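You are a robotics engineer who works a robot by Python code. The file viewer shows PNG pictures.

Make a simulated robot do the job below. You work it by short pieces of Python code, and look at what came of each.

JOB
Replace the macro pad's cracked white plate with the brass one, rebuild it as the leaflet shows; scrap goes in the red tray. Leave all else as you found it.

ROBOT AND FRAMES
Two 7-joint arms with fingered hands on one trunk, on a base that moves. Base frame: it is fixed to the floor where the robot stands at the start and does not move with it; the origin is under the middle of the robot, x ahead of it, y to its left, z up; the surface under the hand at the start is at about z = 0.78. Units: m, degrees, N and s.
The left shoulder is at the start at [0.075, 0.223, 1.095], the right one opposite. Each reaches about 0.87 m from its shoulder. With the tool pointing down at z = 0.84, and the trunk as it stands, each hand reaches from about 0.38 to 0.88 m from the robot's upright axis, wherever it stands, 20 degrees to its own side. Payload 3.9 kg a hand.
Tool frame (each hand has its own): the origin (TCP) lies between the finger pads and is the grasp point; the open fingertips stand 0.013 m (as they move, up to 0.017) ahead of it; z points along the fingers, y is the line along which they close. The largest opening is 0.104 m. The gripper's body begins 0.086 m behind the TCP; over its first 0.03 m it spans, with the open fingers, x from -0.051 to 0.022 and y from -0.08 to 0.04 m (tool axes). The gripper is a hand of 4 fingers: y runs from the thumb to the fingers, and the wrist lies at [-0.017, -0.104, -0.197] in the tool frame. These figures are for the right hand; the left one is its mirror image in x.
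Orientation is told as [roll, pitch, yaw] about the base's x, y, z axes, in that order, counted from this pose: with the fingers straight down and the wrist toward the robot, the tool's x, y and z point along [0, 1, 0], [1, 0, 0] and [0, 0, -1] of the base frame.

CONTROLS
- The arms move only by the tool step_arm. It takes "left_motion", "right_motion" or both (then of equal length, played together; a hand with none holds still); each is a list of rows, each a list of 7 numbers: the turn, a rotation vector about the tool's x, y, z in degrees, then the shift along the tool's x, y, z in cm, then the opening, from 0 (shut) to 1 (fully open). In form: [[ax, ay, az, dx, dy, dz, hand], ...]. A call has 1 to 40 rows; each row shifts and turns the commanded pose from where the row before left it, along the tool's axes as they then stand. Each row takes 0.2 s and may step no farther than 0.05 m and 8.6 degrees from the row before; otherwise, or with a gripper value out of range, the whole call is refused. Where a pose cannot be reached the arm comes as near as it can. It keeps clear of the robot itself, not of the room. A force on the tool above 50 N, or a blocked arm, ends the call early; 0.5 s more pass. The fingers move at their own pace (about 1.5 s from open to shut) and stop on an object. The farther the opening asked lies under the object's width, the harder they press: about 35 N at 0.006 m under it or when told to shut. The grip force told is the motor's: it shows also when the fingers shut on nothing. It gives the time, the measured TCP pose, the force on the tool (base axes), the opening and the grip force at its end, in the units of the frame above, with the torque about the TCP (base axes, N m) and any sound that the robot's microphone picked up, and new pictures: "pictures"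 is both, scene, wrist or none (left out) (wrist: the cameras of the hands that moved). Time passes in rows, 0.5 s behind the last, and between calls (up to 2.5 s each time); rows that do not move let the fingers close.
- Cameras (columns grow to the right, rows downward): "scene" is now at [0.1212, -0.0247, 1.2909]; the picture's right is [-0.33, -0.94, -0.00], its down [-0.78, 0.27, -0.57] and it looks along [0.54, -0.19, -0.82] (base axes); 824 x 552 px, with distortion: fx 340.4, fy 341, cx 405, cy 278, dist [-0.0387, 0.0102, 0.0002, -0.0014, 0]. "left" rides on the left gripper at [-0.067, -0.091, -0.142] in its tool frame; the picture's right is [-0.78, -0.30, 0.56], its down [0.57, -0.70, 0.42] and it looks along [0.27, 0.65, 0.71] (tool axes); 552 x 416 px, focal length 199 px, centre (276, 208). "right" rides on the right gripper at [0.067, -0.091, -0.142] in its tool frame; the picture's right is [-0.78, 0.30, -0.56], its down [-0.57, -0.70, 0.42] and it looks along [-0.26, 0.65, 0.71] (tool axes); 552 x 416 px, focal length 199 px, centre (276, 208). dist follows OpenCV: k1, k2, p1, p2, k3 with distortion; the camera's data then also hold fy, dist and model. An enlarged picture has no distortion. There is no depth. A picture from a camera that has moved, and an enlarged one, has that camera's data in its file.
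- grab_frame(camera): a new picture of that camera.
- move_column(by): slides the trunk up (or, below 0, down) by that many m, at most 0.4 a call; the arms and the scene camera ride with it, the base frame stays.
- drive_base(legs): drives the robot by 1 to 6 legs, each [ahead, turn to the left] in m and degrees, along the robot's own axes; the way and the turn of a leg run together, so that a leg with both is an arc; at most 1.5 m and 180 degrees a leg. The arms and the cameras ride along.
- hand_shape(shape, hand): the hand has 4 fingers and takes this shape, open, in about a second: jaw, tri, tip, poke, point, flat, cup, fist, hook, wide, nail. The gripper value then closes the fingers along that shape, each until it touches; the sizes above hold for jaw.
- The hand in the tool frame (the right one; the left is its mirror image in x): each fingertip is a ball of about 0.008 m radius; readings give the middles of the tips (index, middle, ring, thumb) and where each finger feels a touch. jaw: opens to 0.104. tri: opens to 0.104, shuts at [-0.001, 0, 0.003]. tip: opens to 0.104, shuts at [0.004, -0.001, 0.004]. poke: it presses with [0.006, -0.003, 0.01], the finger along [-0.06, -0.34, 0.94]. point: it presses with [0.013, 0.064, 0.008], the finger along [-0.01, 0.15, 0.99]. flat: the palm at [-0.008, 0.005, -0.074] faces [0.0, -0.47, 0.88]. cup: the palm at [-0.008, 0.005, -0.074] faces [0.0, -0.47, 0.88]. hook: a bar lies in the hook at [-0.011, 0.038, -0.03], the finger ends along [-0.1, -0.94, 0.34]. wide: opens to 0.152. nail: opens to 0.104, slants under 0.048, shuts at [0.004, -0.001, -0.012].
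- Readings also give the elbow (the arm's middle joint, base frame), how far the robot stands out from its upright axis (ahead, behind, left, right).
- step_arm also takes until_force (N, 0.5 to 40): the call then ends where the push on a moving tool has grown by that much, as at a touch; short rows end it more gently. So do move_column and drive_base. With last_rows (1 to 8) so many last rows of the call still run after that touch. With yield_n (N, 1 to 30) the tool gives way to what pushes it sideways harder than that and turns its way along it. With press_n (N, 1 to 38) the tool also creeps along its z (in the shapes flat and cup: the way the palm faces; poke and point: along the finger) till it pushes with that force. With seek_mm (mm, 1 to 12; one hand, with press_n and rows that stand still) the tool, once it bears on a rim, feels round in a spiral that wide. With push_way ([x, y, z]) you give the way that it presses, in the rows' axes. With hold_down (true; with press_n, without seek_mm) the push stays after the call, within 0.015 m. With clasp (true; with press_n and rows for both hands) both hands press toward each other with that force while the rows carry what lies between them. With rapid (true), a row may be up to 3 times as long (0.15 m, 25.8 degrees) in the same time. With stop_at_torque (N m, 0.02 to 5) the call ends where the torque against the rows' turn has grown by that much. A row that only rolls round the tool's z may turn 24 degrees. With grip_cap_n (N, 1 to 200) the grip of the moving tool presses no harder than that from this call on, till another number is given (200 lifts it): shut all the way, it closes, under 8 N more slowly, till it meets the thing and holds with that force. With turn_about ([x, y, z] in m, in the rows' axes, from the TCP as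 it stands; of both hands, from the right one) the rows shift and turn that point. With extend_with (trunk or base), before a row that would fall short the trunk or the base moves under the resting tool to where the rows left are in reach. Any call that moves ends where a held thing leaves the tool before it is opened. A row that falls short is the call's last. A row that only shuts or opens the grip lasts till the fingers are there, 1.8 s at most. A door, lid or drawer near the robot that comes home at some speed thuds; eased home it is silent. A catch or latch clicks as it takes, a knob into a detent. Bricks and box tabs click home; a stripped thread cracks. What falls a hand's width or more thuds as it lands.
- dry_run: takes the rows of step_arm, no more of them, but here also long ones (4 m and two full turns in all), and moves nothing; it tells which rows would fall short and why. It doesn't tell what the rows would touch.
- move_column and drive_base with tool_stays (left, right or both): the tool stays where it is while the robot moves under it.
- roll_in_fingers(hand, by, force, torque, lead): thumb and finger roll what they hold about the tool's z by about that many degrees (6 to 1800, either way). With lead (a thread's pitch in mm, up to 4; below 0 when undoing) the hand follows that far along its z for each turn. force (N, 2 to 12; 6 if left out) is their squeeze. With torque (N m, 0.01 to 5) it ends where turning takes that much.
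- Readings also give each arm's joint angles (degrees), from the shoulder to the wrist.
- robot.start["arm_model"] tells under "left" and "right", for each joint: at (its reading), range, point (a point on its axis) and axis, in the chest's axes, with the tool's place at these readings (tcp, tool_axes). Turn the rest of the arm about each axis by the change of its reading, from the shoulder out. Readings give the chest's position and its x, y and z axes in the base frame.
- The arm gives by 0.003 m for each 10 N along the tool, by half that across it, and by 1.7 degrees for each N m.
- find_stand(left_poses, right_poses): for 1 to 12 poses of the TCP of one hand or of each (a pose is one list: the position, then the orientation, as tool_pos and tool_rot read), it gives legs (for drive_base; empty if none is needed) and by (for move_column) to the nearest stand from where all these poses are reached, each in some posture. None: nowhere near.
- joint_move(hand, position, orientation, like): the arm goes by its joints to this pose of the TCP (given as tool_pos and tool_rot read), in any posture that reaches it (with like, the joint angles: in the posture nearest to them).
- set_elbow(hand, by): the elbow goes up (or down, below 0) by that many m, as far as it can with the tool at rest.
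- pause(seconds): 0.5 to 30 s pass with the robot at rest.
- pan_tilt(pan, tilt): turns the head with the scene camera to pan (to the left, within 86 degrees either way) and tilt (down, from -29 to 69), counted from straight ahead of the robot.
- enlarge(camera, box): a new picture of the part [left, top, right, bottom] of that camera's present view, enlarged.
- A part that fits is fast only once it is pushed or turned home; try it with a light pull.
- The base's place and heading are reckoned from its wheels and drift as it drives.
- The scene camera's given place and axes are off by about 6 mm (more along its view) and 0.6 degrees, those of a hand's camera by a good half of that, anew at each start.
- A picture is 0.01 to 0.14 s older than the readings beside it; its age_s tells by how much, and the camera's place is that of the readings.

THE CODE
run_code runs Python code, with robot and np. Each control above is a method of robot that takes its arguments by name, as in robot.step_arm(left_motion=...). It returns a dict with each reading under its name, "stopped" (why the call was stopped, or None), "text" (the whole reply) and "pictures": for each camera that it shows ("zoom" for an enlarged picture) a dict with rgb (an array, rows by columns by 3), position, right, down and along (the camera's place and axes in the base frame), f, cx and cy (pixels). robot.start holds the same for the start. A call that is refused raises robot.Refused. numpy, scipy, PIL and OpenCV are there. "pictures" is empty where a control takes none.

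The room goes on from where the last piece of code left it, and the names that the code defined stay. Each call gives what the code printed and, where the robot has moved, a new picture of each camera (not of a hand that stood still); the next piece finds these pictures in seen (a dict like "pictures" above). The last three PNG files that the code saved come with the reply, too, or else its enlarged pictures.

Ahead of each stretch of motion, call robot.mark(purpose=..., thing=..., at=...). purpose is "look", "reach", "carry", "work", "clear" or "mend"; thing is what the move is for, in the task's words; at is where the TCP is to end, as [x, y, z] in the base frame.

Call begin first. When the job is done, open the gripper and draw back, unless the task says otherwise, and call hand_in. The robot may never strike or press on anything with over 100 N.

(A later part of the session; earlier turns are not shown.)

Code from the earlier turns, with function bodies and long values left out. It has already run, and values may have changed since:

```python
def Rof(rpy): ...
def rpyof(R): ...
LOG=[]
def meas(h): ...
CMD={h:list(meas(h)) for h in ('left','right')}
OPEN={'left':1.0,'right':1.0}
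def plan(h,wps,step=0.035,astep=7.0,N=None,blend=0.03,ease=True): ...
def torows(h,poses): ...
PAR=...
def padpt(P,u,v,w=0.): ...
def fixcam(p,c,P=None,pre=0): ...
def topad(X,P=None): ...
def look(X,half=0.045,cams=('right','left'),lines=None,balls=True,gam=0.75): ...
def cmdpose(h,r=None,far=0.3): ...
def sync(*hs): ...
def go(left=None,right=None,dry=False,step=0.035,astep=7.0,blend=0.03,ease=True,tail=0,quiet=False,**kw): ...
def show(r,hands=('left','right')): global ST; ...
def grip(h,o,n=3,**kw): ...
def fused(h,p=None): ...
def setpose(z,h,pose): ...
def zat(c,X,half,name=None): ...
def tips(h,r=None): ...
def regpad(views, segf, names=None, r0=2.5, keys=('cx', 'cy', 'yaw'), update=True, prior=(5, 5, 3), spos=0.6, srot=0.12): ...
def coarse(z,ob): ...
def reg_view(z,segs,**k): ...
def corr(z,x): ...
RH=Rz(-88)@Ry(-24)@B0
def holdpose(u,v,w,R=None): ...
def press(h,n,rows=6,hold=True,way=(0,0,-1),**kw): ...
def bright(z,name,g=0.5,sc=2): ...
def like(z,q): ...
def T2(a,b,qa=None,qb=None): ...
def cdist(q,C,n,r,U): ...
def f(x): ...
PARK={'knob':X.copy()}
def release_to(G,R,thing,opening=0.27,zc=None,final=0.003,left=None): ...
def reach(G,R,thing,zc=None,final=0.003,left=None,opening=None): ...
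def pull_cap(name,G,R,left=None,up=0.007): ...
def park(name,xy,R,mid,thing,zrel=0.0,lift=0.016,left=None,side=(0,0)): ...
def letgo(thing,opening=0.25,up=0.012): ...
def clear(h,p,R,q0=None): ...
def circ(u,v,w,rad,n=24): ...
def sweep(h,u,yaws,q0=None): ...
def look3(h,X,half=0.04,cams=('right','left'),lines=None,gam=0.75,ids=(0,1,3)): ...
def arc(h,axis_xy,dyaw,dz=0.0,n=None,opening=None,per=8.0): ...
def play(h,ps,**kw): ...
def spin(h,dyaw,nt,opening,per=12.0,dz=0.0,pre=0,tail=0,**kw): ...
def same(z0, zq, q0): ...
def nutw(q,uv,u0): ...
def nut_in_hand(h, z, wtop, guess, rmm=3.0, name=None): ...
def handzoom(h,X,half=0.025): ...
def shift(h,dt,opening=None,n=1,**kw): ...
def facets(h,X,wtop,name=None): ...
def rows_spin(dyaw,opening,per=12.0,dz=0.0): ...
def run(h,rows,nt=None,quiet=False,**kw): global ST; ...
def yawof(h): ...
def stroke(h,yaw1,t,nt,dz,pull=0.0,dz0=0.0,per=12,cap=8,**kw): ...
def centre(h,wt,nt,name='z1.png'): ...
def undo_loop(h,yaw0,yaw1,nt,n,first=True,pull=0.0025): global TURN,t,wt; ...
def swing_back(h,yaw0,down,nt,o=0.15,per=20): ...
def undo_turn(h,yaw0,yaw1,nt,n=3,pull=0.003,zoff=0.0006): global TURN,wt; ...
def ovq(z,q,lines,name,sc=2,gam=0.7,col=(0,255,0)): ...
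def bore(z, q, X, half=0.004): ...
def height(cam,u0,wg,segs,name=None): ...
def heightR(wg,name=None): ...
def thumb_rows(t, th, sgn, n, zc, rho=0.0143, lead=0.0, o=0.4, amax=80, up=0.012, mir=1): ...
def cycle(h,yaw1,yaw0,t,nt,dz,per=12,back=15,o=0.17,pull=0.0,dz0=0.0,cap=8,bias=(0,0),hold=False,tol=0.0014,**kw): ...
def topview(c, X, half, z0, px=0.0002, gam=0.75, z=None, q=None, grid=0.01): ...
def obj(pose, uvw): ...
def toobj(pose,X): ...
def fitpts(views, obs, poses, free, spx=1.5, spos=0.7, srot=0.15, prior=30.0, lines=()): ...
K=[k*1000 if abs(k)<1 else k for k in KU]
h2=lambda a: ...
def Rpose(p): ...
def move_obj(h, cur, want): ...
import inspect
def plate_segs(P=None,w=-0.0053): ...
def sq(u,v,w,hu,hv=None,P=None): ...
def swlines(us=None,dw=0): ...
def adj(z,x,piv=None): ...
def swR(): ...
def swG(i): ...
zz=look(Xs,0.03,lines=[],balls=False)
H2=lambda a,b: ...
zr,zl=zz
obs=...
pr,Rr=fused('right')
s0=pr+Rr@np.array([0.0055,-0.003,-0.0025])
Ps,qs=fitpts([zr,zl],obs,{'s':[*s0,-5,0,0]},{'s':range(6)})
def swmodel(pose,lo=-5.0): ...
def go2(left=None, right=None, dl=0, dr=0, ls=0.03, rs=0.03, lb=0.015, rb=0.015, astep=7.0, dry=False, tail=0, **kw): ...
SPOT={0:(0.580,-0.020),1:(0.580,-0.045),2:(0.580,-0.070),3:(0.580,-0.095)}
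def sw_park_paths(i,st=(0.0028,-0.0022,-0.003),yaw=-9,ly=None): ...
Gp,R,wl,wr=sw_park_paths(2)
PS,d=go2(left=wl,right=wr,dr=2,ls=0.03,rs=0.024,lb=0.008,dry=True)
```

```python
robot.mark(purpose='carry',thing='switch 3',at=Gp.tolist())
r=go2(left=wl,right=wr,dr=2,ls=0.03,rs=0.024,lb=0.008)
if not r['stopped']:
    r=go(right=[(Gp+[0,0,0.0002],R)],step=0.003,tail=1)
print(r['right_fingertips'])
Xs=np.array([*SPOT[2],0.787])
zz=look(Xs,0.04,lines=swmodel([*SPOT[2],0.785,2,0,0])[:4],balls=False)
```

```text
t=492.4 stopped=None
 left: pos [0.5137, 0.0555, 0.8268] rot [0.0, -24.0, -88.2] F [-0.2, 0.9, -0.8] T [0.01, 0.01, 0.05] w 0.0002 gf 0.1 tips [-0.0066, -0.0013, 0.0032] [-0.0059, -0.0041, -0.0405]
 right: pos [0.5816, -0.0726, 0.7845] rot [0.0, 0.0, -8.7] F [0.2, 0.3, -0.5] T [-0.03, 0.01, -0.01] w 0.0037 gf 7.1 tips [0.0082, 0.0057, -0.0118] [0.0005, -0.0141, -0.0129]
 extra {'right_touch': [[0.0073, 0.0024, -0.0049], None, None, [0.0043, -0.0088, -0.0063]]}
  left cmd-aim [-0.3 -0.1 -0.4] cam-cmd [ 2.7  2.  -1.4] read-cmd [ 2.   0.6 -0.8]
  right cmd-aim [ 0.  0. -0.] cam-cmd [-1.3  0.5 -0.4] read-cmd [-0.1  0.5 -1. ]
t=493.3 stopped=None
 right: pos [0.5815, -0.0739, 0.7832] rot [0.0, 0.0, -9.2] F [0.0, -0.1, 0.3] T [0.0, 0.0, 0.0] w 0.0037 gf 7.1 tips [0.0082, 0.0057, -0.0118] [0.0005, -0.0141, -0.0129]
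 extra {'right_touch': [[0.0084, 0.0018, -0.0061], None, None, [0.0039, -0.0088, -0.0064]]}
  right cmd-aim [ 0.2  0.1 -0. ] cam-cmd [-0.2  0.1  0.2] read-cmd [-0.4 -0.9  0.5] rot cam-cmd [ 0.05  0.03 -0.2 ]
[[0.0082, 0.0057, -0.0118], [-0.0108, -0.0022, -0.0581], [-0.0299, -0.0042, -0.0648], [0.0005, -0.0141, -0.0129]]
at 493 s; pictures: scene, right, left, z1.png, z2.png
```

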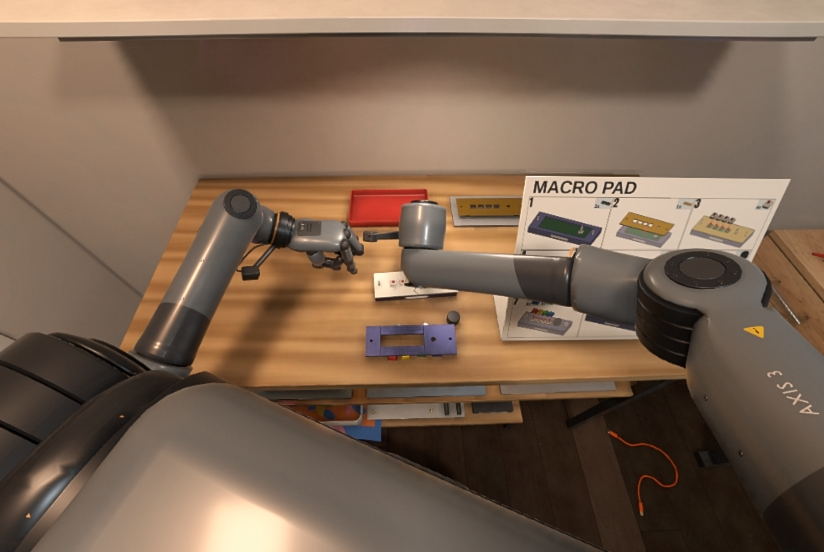

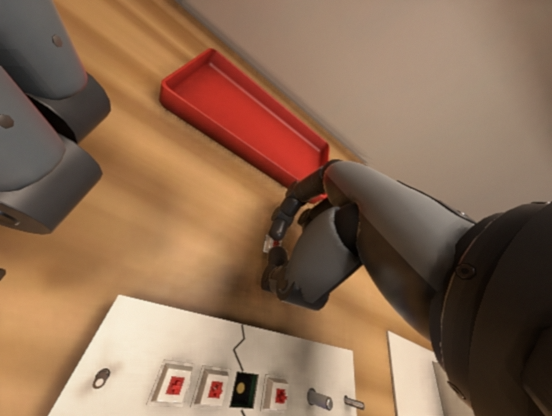

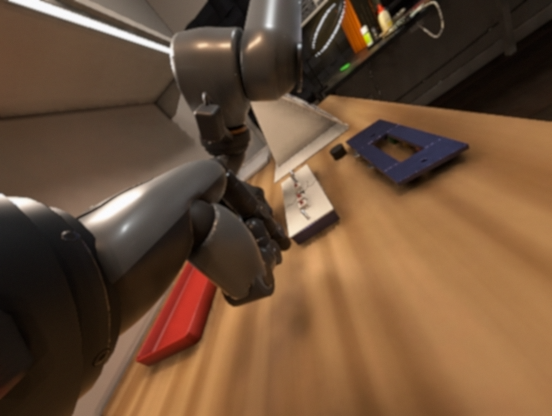

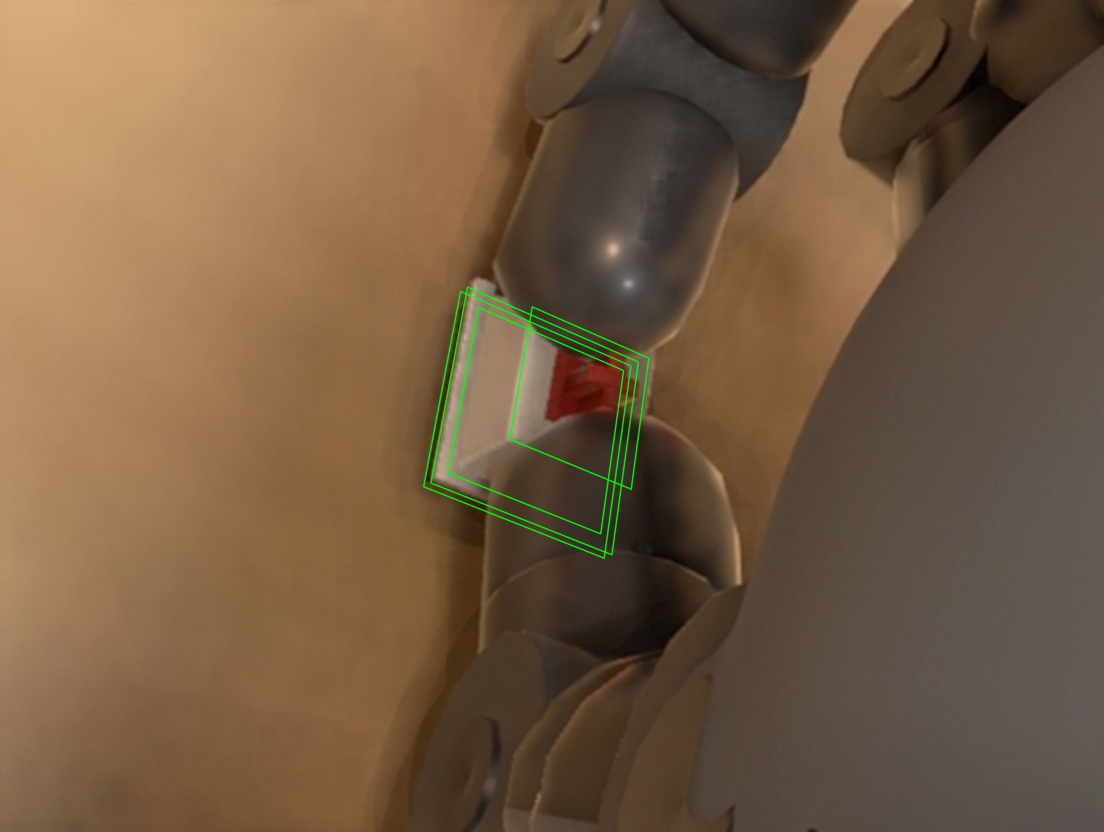

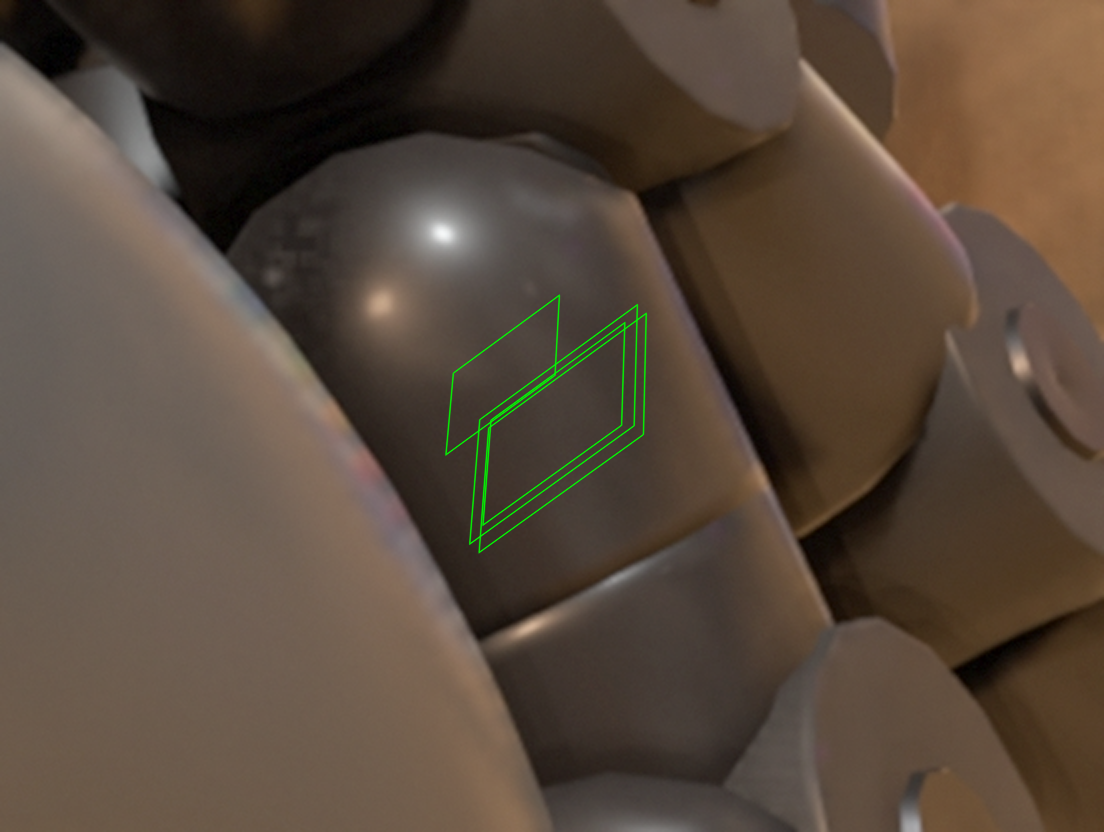

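```python
PARK['sw2']=dict(cmd=[CMD['right'][0].copy(),CMD['right'][1].copy()],xy=np.array(SPOT[2]))
r=letgo('switch 3',0.2)
zs=zat('scene',padpt(PAR,0,0,-0.005),0.105);zr=zat('right',padpt(PAR,0,0,-0.005),0.11);zl=zat('left',padpt(PAR,0,0,-0.005),0.075)
psegs=lambda P:plate_segs(P,-0.0048)
P,qs=regpad([(zr,[0,2,3]),(zs,[1,2]),(zl,None)],psegs,['z1.png','z2.png'],update=True,r0=3)
z=zat('right',np.array([*SPOT[2],0.787]),0.035);ovq(z,fixcam(z,'right'),swmodel([*SPOT[2],0.785,2,0,0])[:5],'z3.png')
```

```text
t=494.8 stopped=None
 right: pos [0.5819, -0.0735, 0.7831] rot [0.0, 0.0, -9.2] F [-0.2, -0.8, -0.4] T [0.01, 0.01, 0.03] w 0.0277 gf 0.0 tips [0.0091, 0.0217, -0.0114] [0.0016, -0.0185, -0.013]
 extra {'left_mean force': [-0.26, 0.05, 0.03], 'right_mean force': [0.05, -0.05, 0.08], 'right_touch': [[0.0093, 0.017, -0.0059], None, None, None]}
  right [-1.23  0.51 -0.08  0.    0.01  0.  ] 0(128):-0.05 2(31):0.02 3(26):-0.00
  scene [ 1.02  0.06  0.62 -0.02  0.01  0.03] 1(129):0.05 2(48):0.00
  left [ 0.22 -0.55 -0.77  0.01  0.05 -0.03] 0(132):-0.42 1(138):0.27 2(37):-0.02 3(41):-0.02
 fit {'cx': np.float64(486.64), 'cy': np.float64(-69.54), 'yaw': np.float64(0.99)} change [-1.18 -1.42 -0.99]
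at 496 s; pictures: scene, right, z1.png, z2.png, z3.png
```

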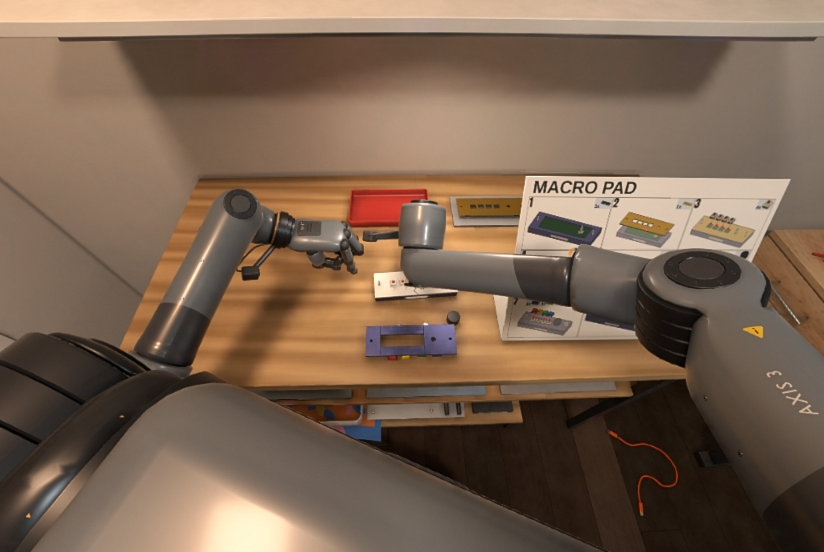

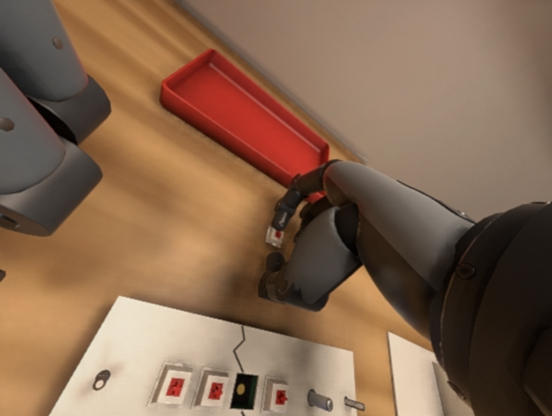

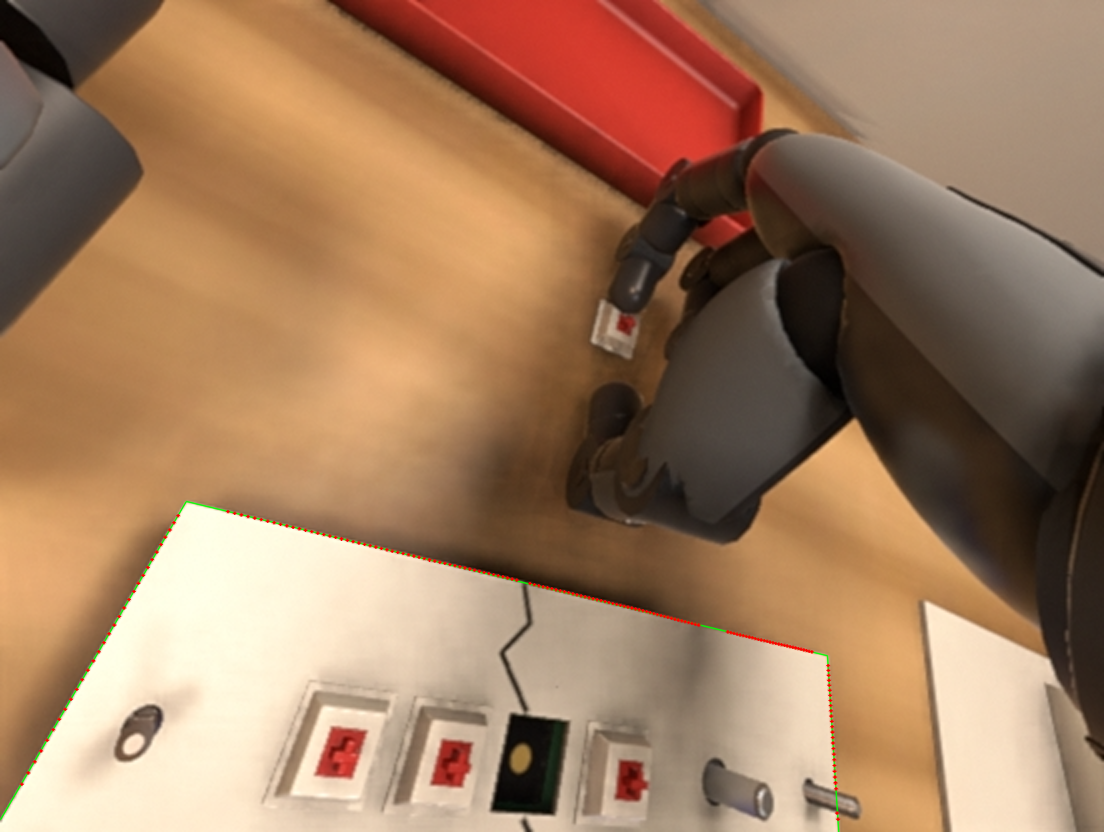

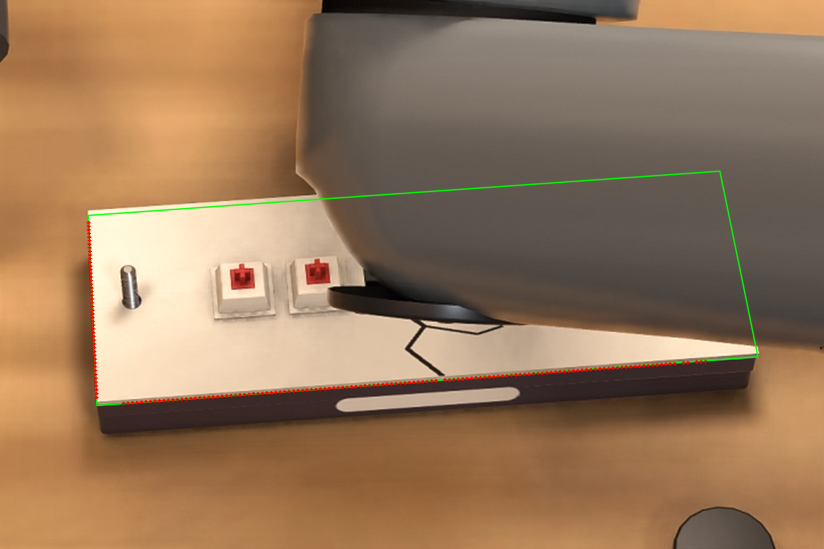

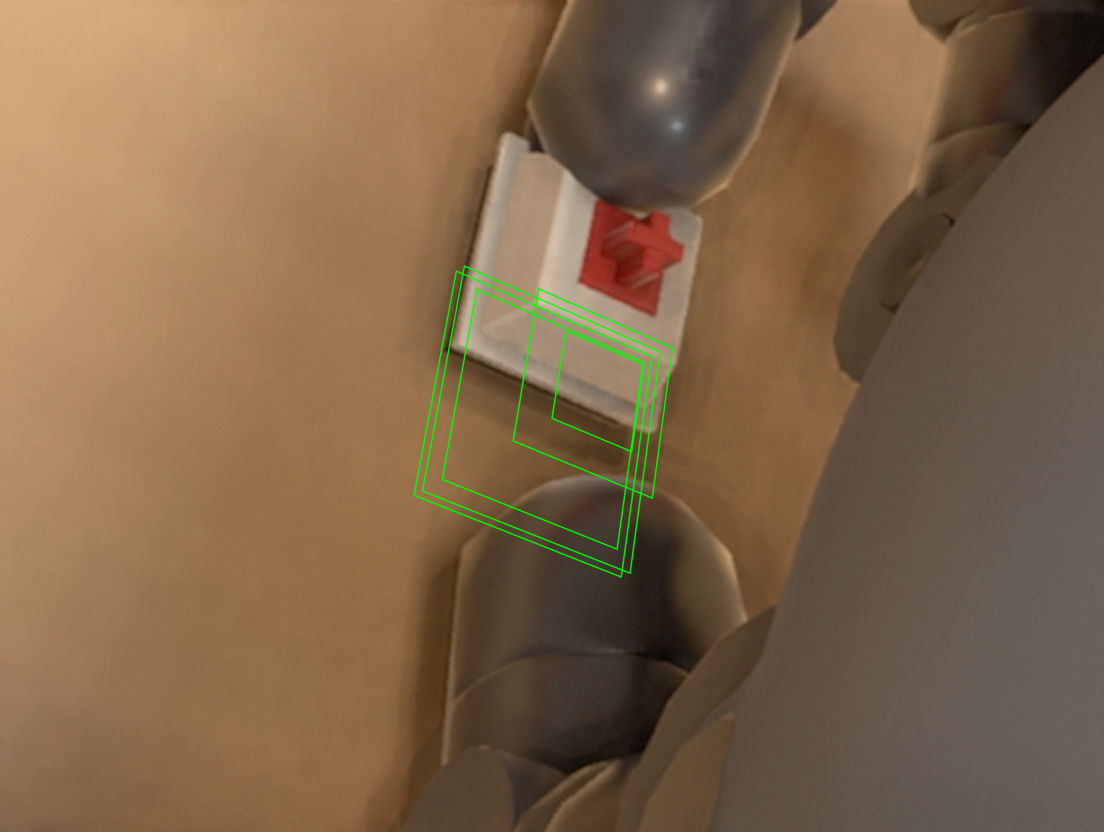

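```python
p0=CMD['right'][0].copy()
robot.mark(purpose='clear',thing='switch 3',at=(p0+[0,0,0.02]).tolist())
r=go(right=[(p0+[0.0005,0,0.004],None,0.2),(p0+[0.002,0,0.02],None,0.2)],step=0.008,blend=0.003)
print(r['right_fingertips'])
z=zat('right',np.array([0.588,-0.07,0.79]),0.035);ovq(z,fixcam(z,'right'),swmodel([0.5895,-0.070,0.785,2,0,0])[:5],'z3.png')
```

```text
t=497.1 stopped=None
 right: pos [0.5845, -0.0743, 0.8028] rot [0.0, 0.0, -9.2] F [0.0, -0.1, 0.8] T [-0.02, -0.01, 0.01] w 0.0214 gf 0.2 tips [0.0093, 0.018, -0.0117] [0.0016, -0.0185, -0.013]
 extra {'right_touch': [[0.0103, 0.0143, -0.0052], None, None, None]}
  right cmd-aim [-0.4 -0.2 -0.3] cam-cmd [-0.4  0.1  2.5] read-cmd [ 1.  -1.1  0.5] rot cam-cmd [-0.02  0.06 -0.19]
[[0.0093, 0.018, -0.0117], [-0.0107, -0.0035, -0.0464], [-0.0301, -0.0069, -0.054], [0.0016, -0.0185, -0.013]]
at 497 s; pictures: scene, right, z3.png
```

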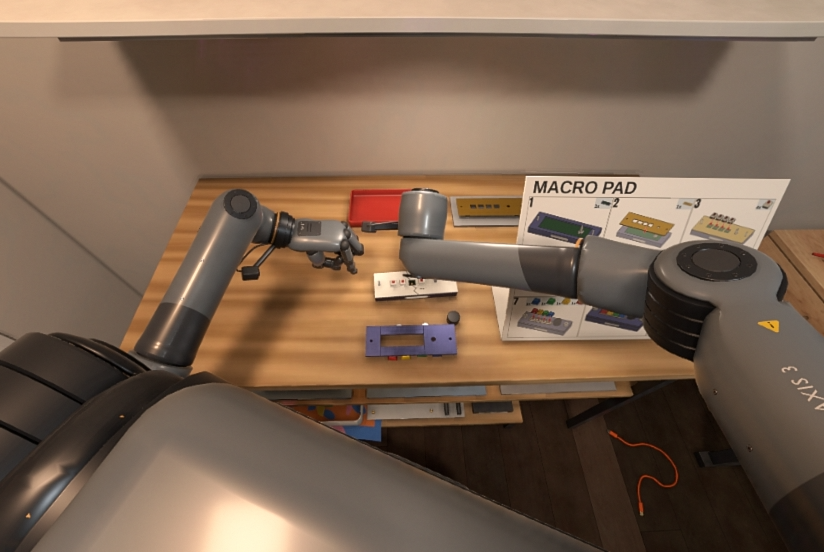

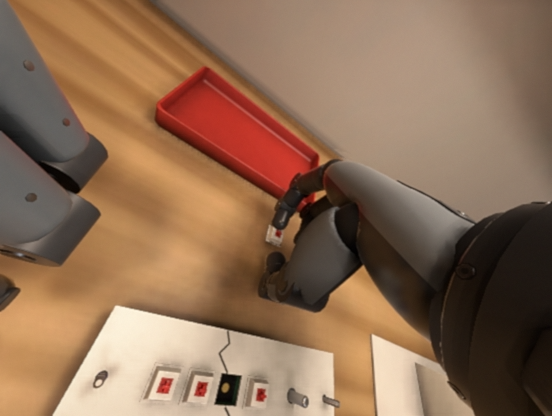

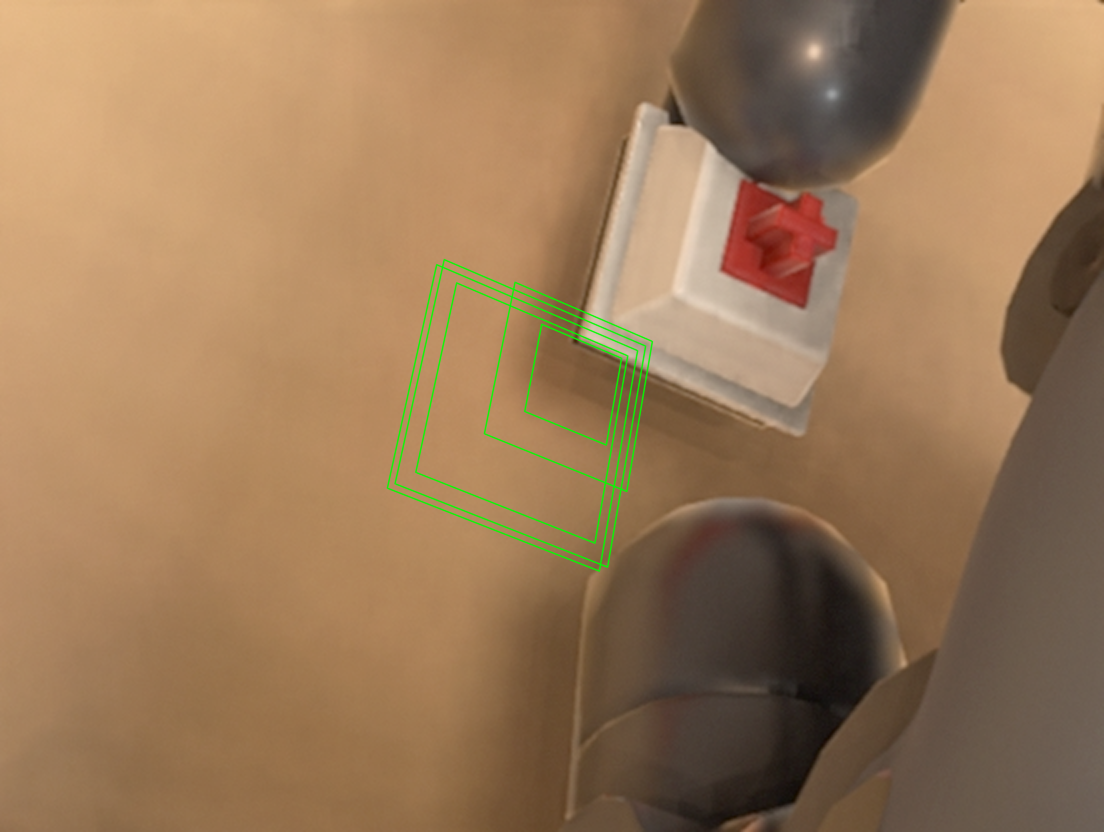

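```python
def hand_for(st,yaw_rel,pitch_rel,roll_rel,want):
    # hand pose that brings a switch held at st (tool, m) with these angles (at hand rpy 0,0,0) to the pose want
    Rrel=Rof([0,0,0]).T@Rpose([0,0,0,yaw_rel,roll_rel,pitch_rel])
    R=Rpose(want)@Rrel.T
    return np.array(want[:3])-R@np.array(st),R
WP=-0.0048
def hole(i,up=0.0): return [*padpt(PAR,K[i]/1000,0,WP+up),PAR['yaw'],0,0]
Gh,Rh=hand_for((0.0026,-0.0021,-0.003),11.4,-4.5,0,hole(2,0.009));print(Gh,rpyof(Rh))
p0=CMD['right'][0].copy()
robot.mark(purpose='mend',thing='switch 3 (stuck on the nail)',at=Gh.tolist())
wr=[(p0+[-0.004,0,0.012],None,0.0),(np.array([0.54,-0.07,0.823]),Rh,0.0),(Gh+[0,0,0.012],Rh,0.0),(Gh,Rh,0.0)]
Hp=holdpose(-0.046,0.0148,-0.0047)
wl=[(Hp+[0.002,0.035,0.018],RH),(Hp+[0,0.001,0.005],RH)]
PS,d=go2(left=wl,right=wr,dl=5,ls=0.03,rs=0.022,lb=0.012,dry=True)
for a,b in zip(PS['left'],PS['right']): print(topad(a[0]).round(0),topad(b[0]+b[1]@np.array([0.067,-0.091,-0.142])).round(0),round(b[2],2))
r=go2(left=wl,right=wr,dl=5,ls=0.03,rs=0.022,lb=0.012,grip_cap_n=4)
print(r['right_fingertips'])
zz=look(np.array(hole(2,0.005)[:3]),0.03,lines=[],balls=False)
```

```text
[ 0.4879 -0.0661  0.805 ] [ -0.8912   4.411  -10.4482]
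10 every row is in reach
[-124.   27.   24.] [-77.  17. 145.] 0.13
[-124.   27.   24.] [-77.  13. 152.] 0.0
[-124.   27.   24.] [-80.   0. 160.] 0.0
[-124.   27.   24.] [-82. -14. 165.] 0.0
[-124.   27.   24.] [-84. -34. 164.] 0.0
[-113.   26.   23.] [-86. -54. 162.] 0.0
[-90.  25.  23.] [-87. -63. 155.] 0.0
[-68.  23.  18.] [-87. -63. 149.] 0.0
[-54.  22.  12.] [-87. -63. 149.] 0.0
[-47.  22.  10.] [-87. -63. 149.] 0.0
t=499.6 stopped=None
 left: pos [0.5086, -0.0196, 0.8144] rot [0.0, -24.0, -88.2] F [-0.5, 0.4, -0.1] T [-0.01, 0.01, -0.01] w 0.0002 gf 0.1 tips [-0.0066, -0.0013, 0.0032] [-0.0059, -0.0041, -0.0405]
 right: pos [0.4882, -0.065, 0.8064] rot [-0.9, 4.2, -10.5] F [-0.3, 1.0, 0.0] T [0.0, -0.02, -0.01] w 0.0082 gf 4.0 tips [0.0075, 0.0095, -0.0132] [0.0009, -0.0115, -0.0133]
 extra {'right_touch': [[0.0075, 0.0067, -0.0098], None, None, [0.0049, -0.0063, -0.0051]]}
  left cmd-aim [0.2 0.1 0. ] cam-cmd [ 0.6  0.5 -0.1] read-cmd [0.9 2.1 0.5]
  right cmd-aim [ 0.4 -0.1  0.4] cam-cmd [-0.5  1.   0.2] read-cmd [-0.1  1.2  1. ]
[[0.0075, 0.0095, -0.0132], [-0.0099, -0.0031, -0.0527], [-0.0299, -0.0063, -0.0612], [0.0009, -0.0115, -0.0133]]
at 500 s; pictures: scene, right, left, z1.png, z2.png
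```

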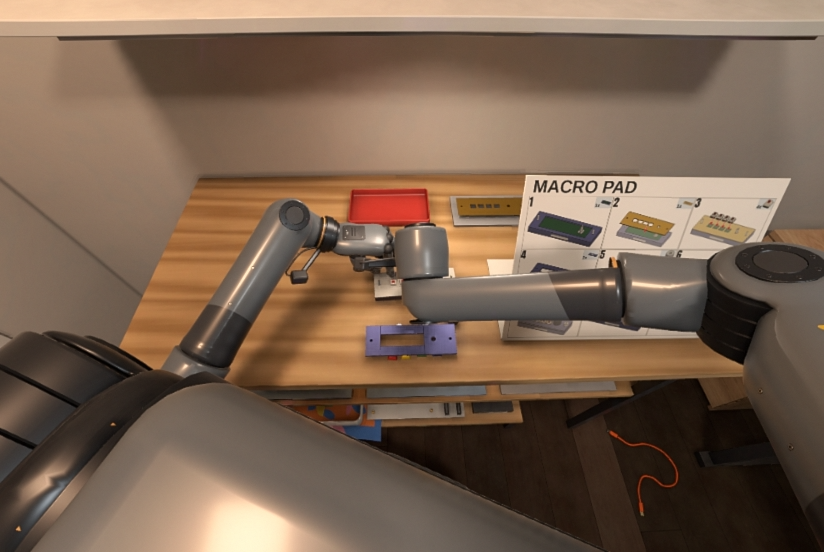

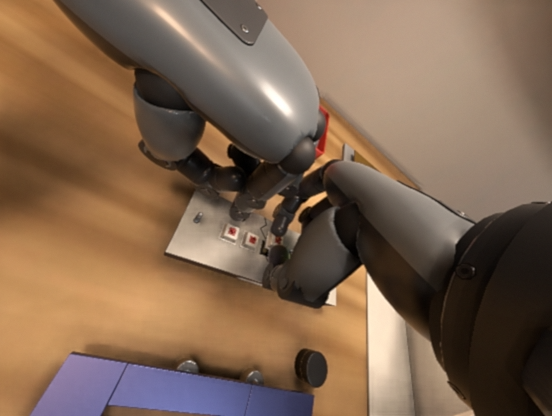

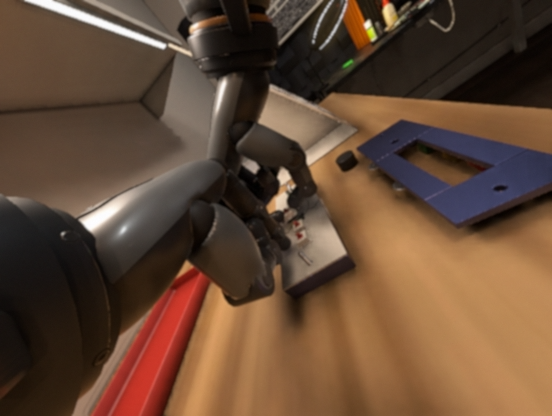

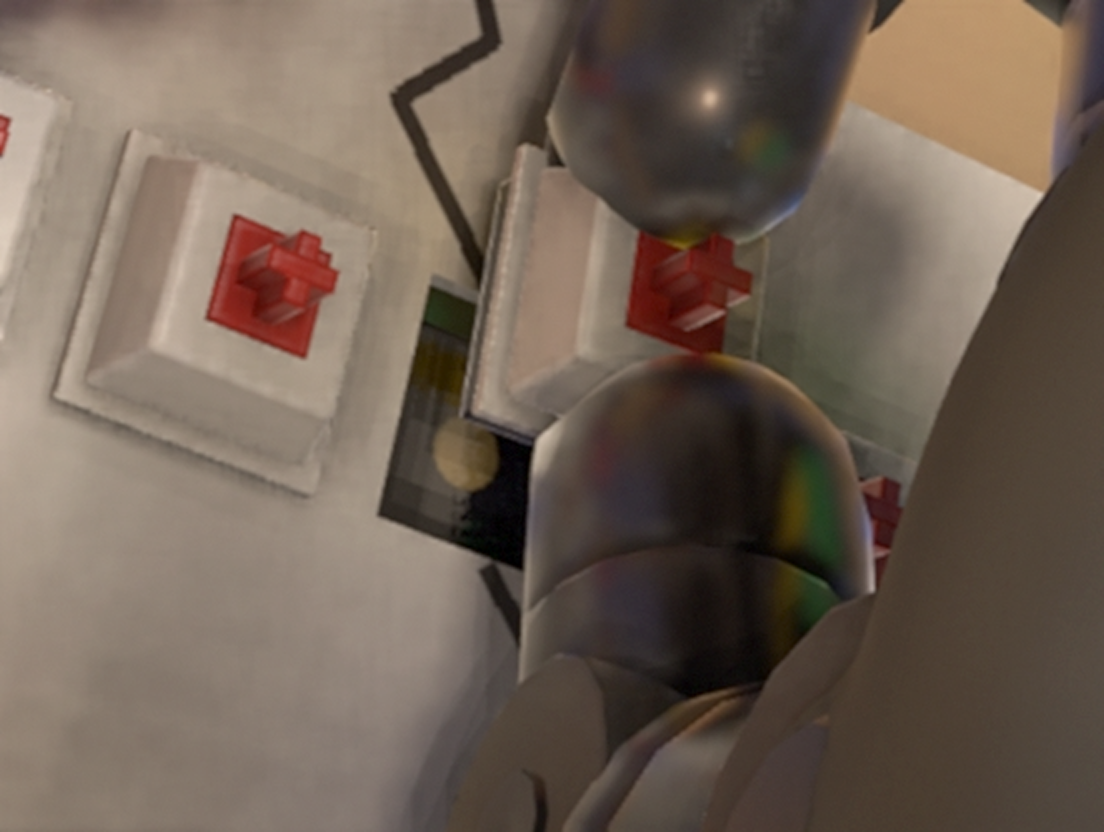

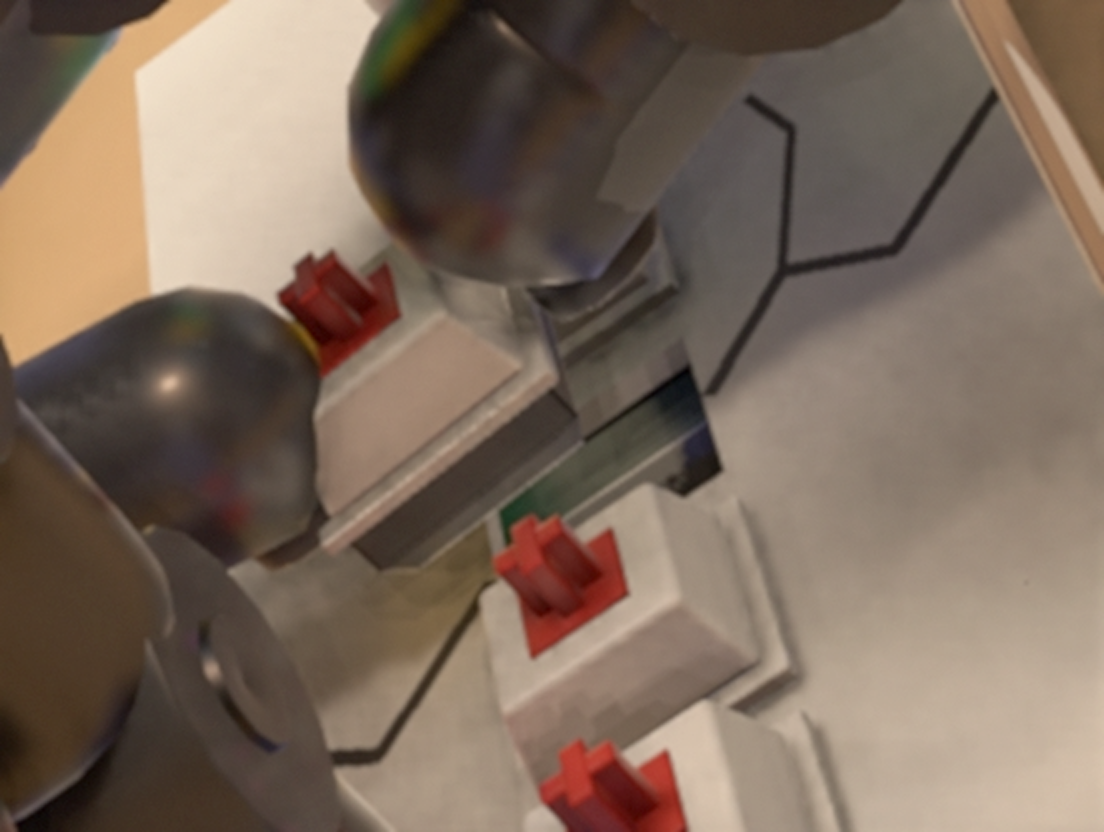

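```python
zr,zl=zz
k1,k2=K[1],K[2]
obs=[(0,'s',(-7.8,7.8,1.0),H2(523,146)),(0,'s',(-7.8,-7.8,1.0),H2(472,412)),(0,'s',(-5.2,-5.2,6.6),H2(578,357)),(0,'s',(-6.6,-6.6,1),H2(508,389)),
 (0,'s',(-3,3,7.0),H2(642,232)),(0,'s',(-3,-3,7.0),H2(628,324)),(0,'s',(3,-3,7.0),H2(723,351)),
 (1,'s',(-7.8,7.8,1.0),H2(318,538)),(1,'s',(-7.8,-7.8,1.0),H2(550,368)),(1,'s',(-7.8,7.8,0),H2(330,553)),(1,'s',(-7.8,-7.8,0),H2(558,383)),(1,'s',(-5.2,-5.2,6.6),H2(445,315)),(1,'s',(-6.6,-6.6,1),H2(522,366)),
 (1,'s',(-6.9,-6.9,-3),H2(576,418)),(1,'s',(-5.9,-5.9,-5),H2(580,440)),(1,'s',(-6.9,6.9,-3),H2(380,568)),(1,'s',(-5.9,5.9,-5),H2(416,566)),
 (0,'p',(k2-7.1,7.1,0),H2(432,275)),(0,'p',(k2-7.1,-7.1,0),H2(378,515)),
 (0,'p',(k1-7.8,7.8,1),H2(133,130)),(0,'p',(k1-7.8,-7.8,1),H2(57,393)),(0,'p',(k1+7.8,-7.8,1),H2(312,486)),(0,'p',(k1-5.2,5.2,6.6),H2(196,162)),(0,'p',(k1-5.2,-5.2,6.6),H2(151,347)),(0,'p',(k1+5.2,-5.2,6.6),H2(330,418)),
 (0,'p',(k1-3,3,7),H2(235,214)),(0,'p',(k1-3,-3,7),H2(209,318)),(0,'p',(k1+3,-3,7),H2(306,354)),
 (1,'p',(k2-7.1,-7.1,0),H2(722,470)),(1,'p',(k2+7.1,-7.1,0),H2(683,338)),(1,'p',(k1-5.2,-5.2,6.6),H2(682,598)),(1,'p',(k1+5.2,-5.2,6.6),H2(650,483)),(1,'p',(k1-5.2,5.2,6.6),H2(505,712)),(1,'p',(k1+5.2,5.2,6.6),H2(480,595)),(1,'p',(k1-7.8,-7.8,1),H2(790,660)),(1,'p',(k1+7.8,-7.8,1),H2(735,497))]
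pr,Rr=fused('right')
s0=pr+Rr@np.array([0.003,0.001,-0.003])
pp=[*padpt(PAR,0,0,WP),PAR['yaw'],0,0]
Ps,qs=fitpts([zr,zl],obs,{'s':[*s0,1,0,0],'p':pp},{'s':range(6),'p':range(4)})
print('in tool',(Rr.T@(Ps['s'][:3]-pr)*1000).round(1),'rel',toobj(Ps['p'],Ps['s'][:3])-[k2,0,0],Ps['s'][3]-Ps['p'][3])
ln=swmodel(Ps['s'])+swmodel([*obj(Ps['p'],[k1/1000,0,0])[0],Ps['p'][3],0,0])[:5]+[obj(Ps['p'],np.array([[k2+a*7.1,b*7.1,0] for a,b in ((-1,-1),(1,-1),(1,1),(-1,1),(-1,-1))])/1000)]
ovq(zr,qs[0],ln,'z1.png');ovq(zl,qs[1],ln,'z2.png')
```

```text
s [491.28 -63.76 809.06   2.85  -3.56   1.2 ] sd [0.59, 0.75, 0.76, 0.84, 1.27, 0.65]
p [487.52 -70.6  797.86   1.05   0.     0.  ] sd [0.55, 0.69, 0.73, 0.29]
 rms px 2.23 bad [(0, 's', (-3, 3, 7.0), [0.1, -6.9]), (0, 'p', (np.float64(-17.626412205915003), -7.8, 1), [-0.1, 5.2]), (0, 'p', (np.float64(-30.626412205915003), 5.2, 6.6), [5.2, 0.7]), (1, 'p', (np.float64(-30.626412205915003), -5.2, 6.6), [-4.8, -1.9])] lines []
 cams [[-0.01, -0.18, 0.42, 0.04, 0.04, 0.04], [0.0, 0.18, -0.42, 0.11, -0.07, -0.04]]
in tool [ 2.2  2.5 -3.5] rel [[-0.3874  3.8867 11.1983]] 1.7963116409489324
at 500 s; pictures: z1.png, z2.png
```

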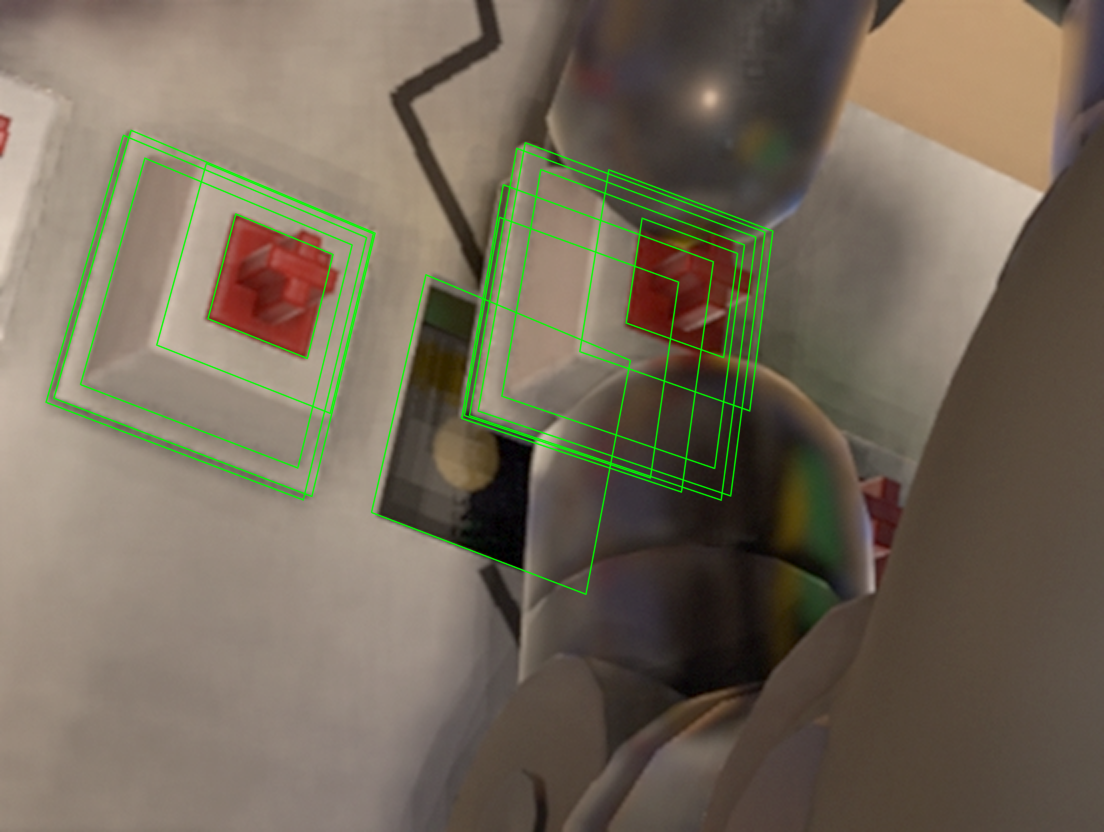

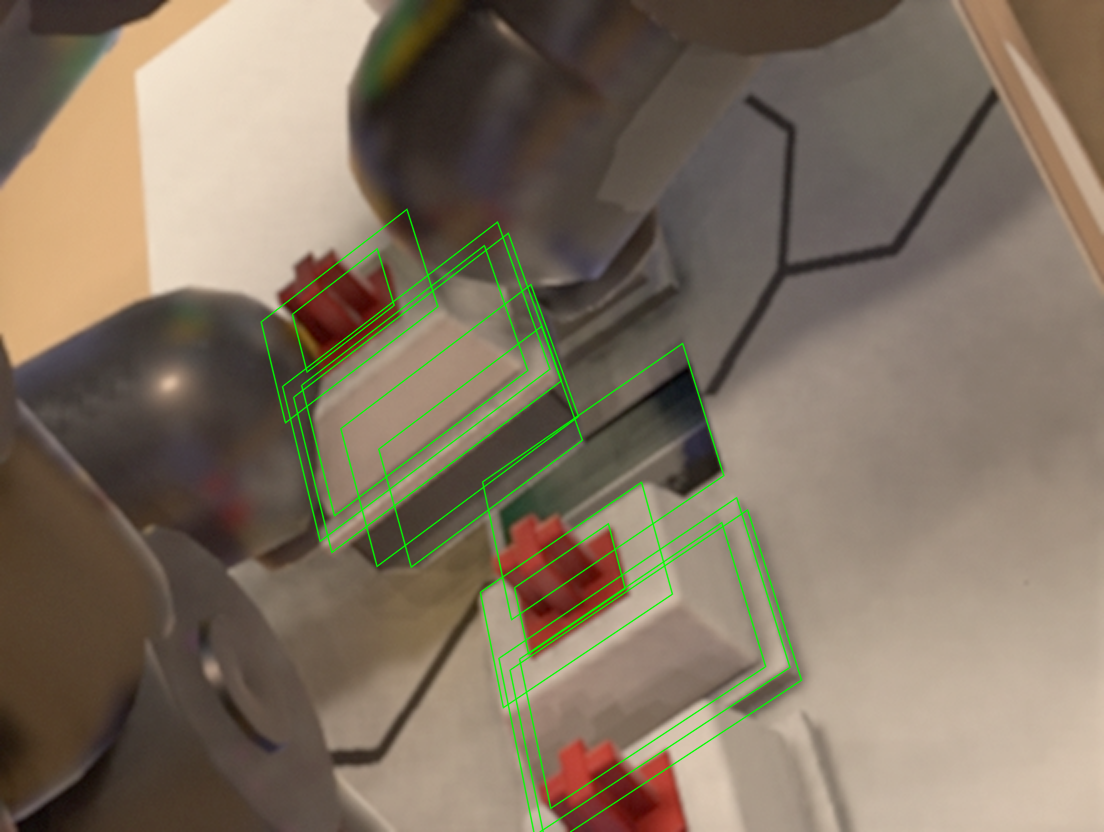

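```python
padfit=Ps['p'].copy();cur=Ps['s'].copy()
want=[*obj(padfit,[k2/1000,0,0.0065])[0],padfit[3]+0.2,-1.2,0.2]
Gw,Rw=move_obj('right',cur,want);print(Gw,rpyof(Rw))
Hd=holdpose(-0.0455,0.0150,-0.0047);Hd[2]=0.8052
robot.mark(purpose='mend',thing='switch 3 (stuck on the nail)',at=(Gw-[0,0,0.005]).tolist())
r=go(left=[(Hd+[0,0,0.005],RH),(Hd,RH)],right=[(Gw,Rw)],step=0.004,blend=0.001)
zz=look(np.array(hole(2,0.003)[:3]),0.03,lines=[],balls=False)
zr,zl=zz
ln=swmodel(want)+[obj(padfit,np.array([[k2+a*7.1,b*7.1,0] for a,b in ((-1,-1),(1,-1),(1,1),(-1,1),(-1,-1))])/1000)]
ovq(zr,fixcam(zr,'right'),ln,'z1.png');ovq(zl,fixcam(zl,'left'),ln,'z2.png')
```

```text
[ 0.4844 -0.0664  0.8005] [  1.6779   4.0266 -11.8093]
t=500.7 stopped=None
 left: pos [0.508, -0.0219, 0.8079] rot [0.0, -24.2, -88.1] F [-0.5, 0.6, 6.8] T [-0.01, 0.1, -0.03] w 0.0002 gf 0.2 tips [-0.0066, -0.0013, 0.0032] [-0.0059, -0.0041, -0.0405]
 right: pos [0.4839, -0.0653, 0.8002] rot [1.6, 3.9, -11.9] F [-0.2, 0.8, 0.6] T [-0.03, 0.0, 0.0] w 0.0069 gf 3.8 tips [0.0079, 0.009, -0.012] [0.0009, -0.0115, -0.0133]
 extra {'left_touch': [[-0.0089, 0.0002, 0.0098], None, None, None], 'right_touch': [[0.0075, 0.0066, -0.0103], None, None, [0.0055, -0.0068, -0.0051]]}
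  left cmd-aim [-0.1  0.1 -0.1] cam-cmd [2.1 1.5 2.5] read-cmd [0.4 1.3 2.8] rot cam-cmd [-0.15 -0.08 -0.04]
  right cmd-aim [-0.1 -0.   0.2] cam-cmd [-1.2  1.8  1.6] read-cmd [-0.4  1.1 -0.5] rot cam-cmd [-0.04  0.13 -0.17]
at 501 s; pictures: scene, right, left, z1.png, z2.png
```

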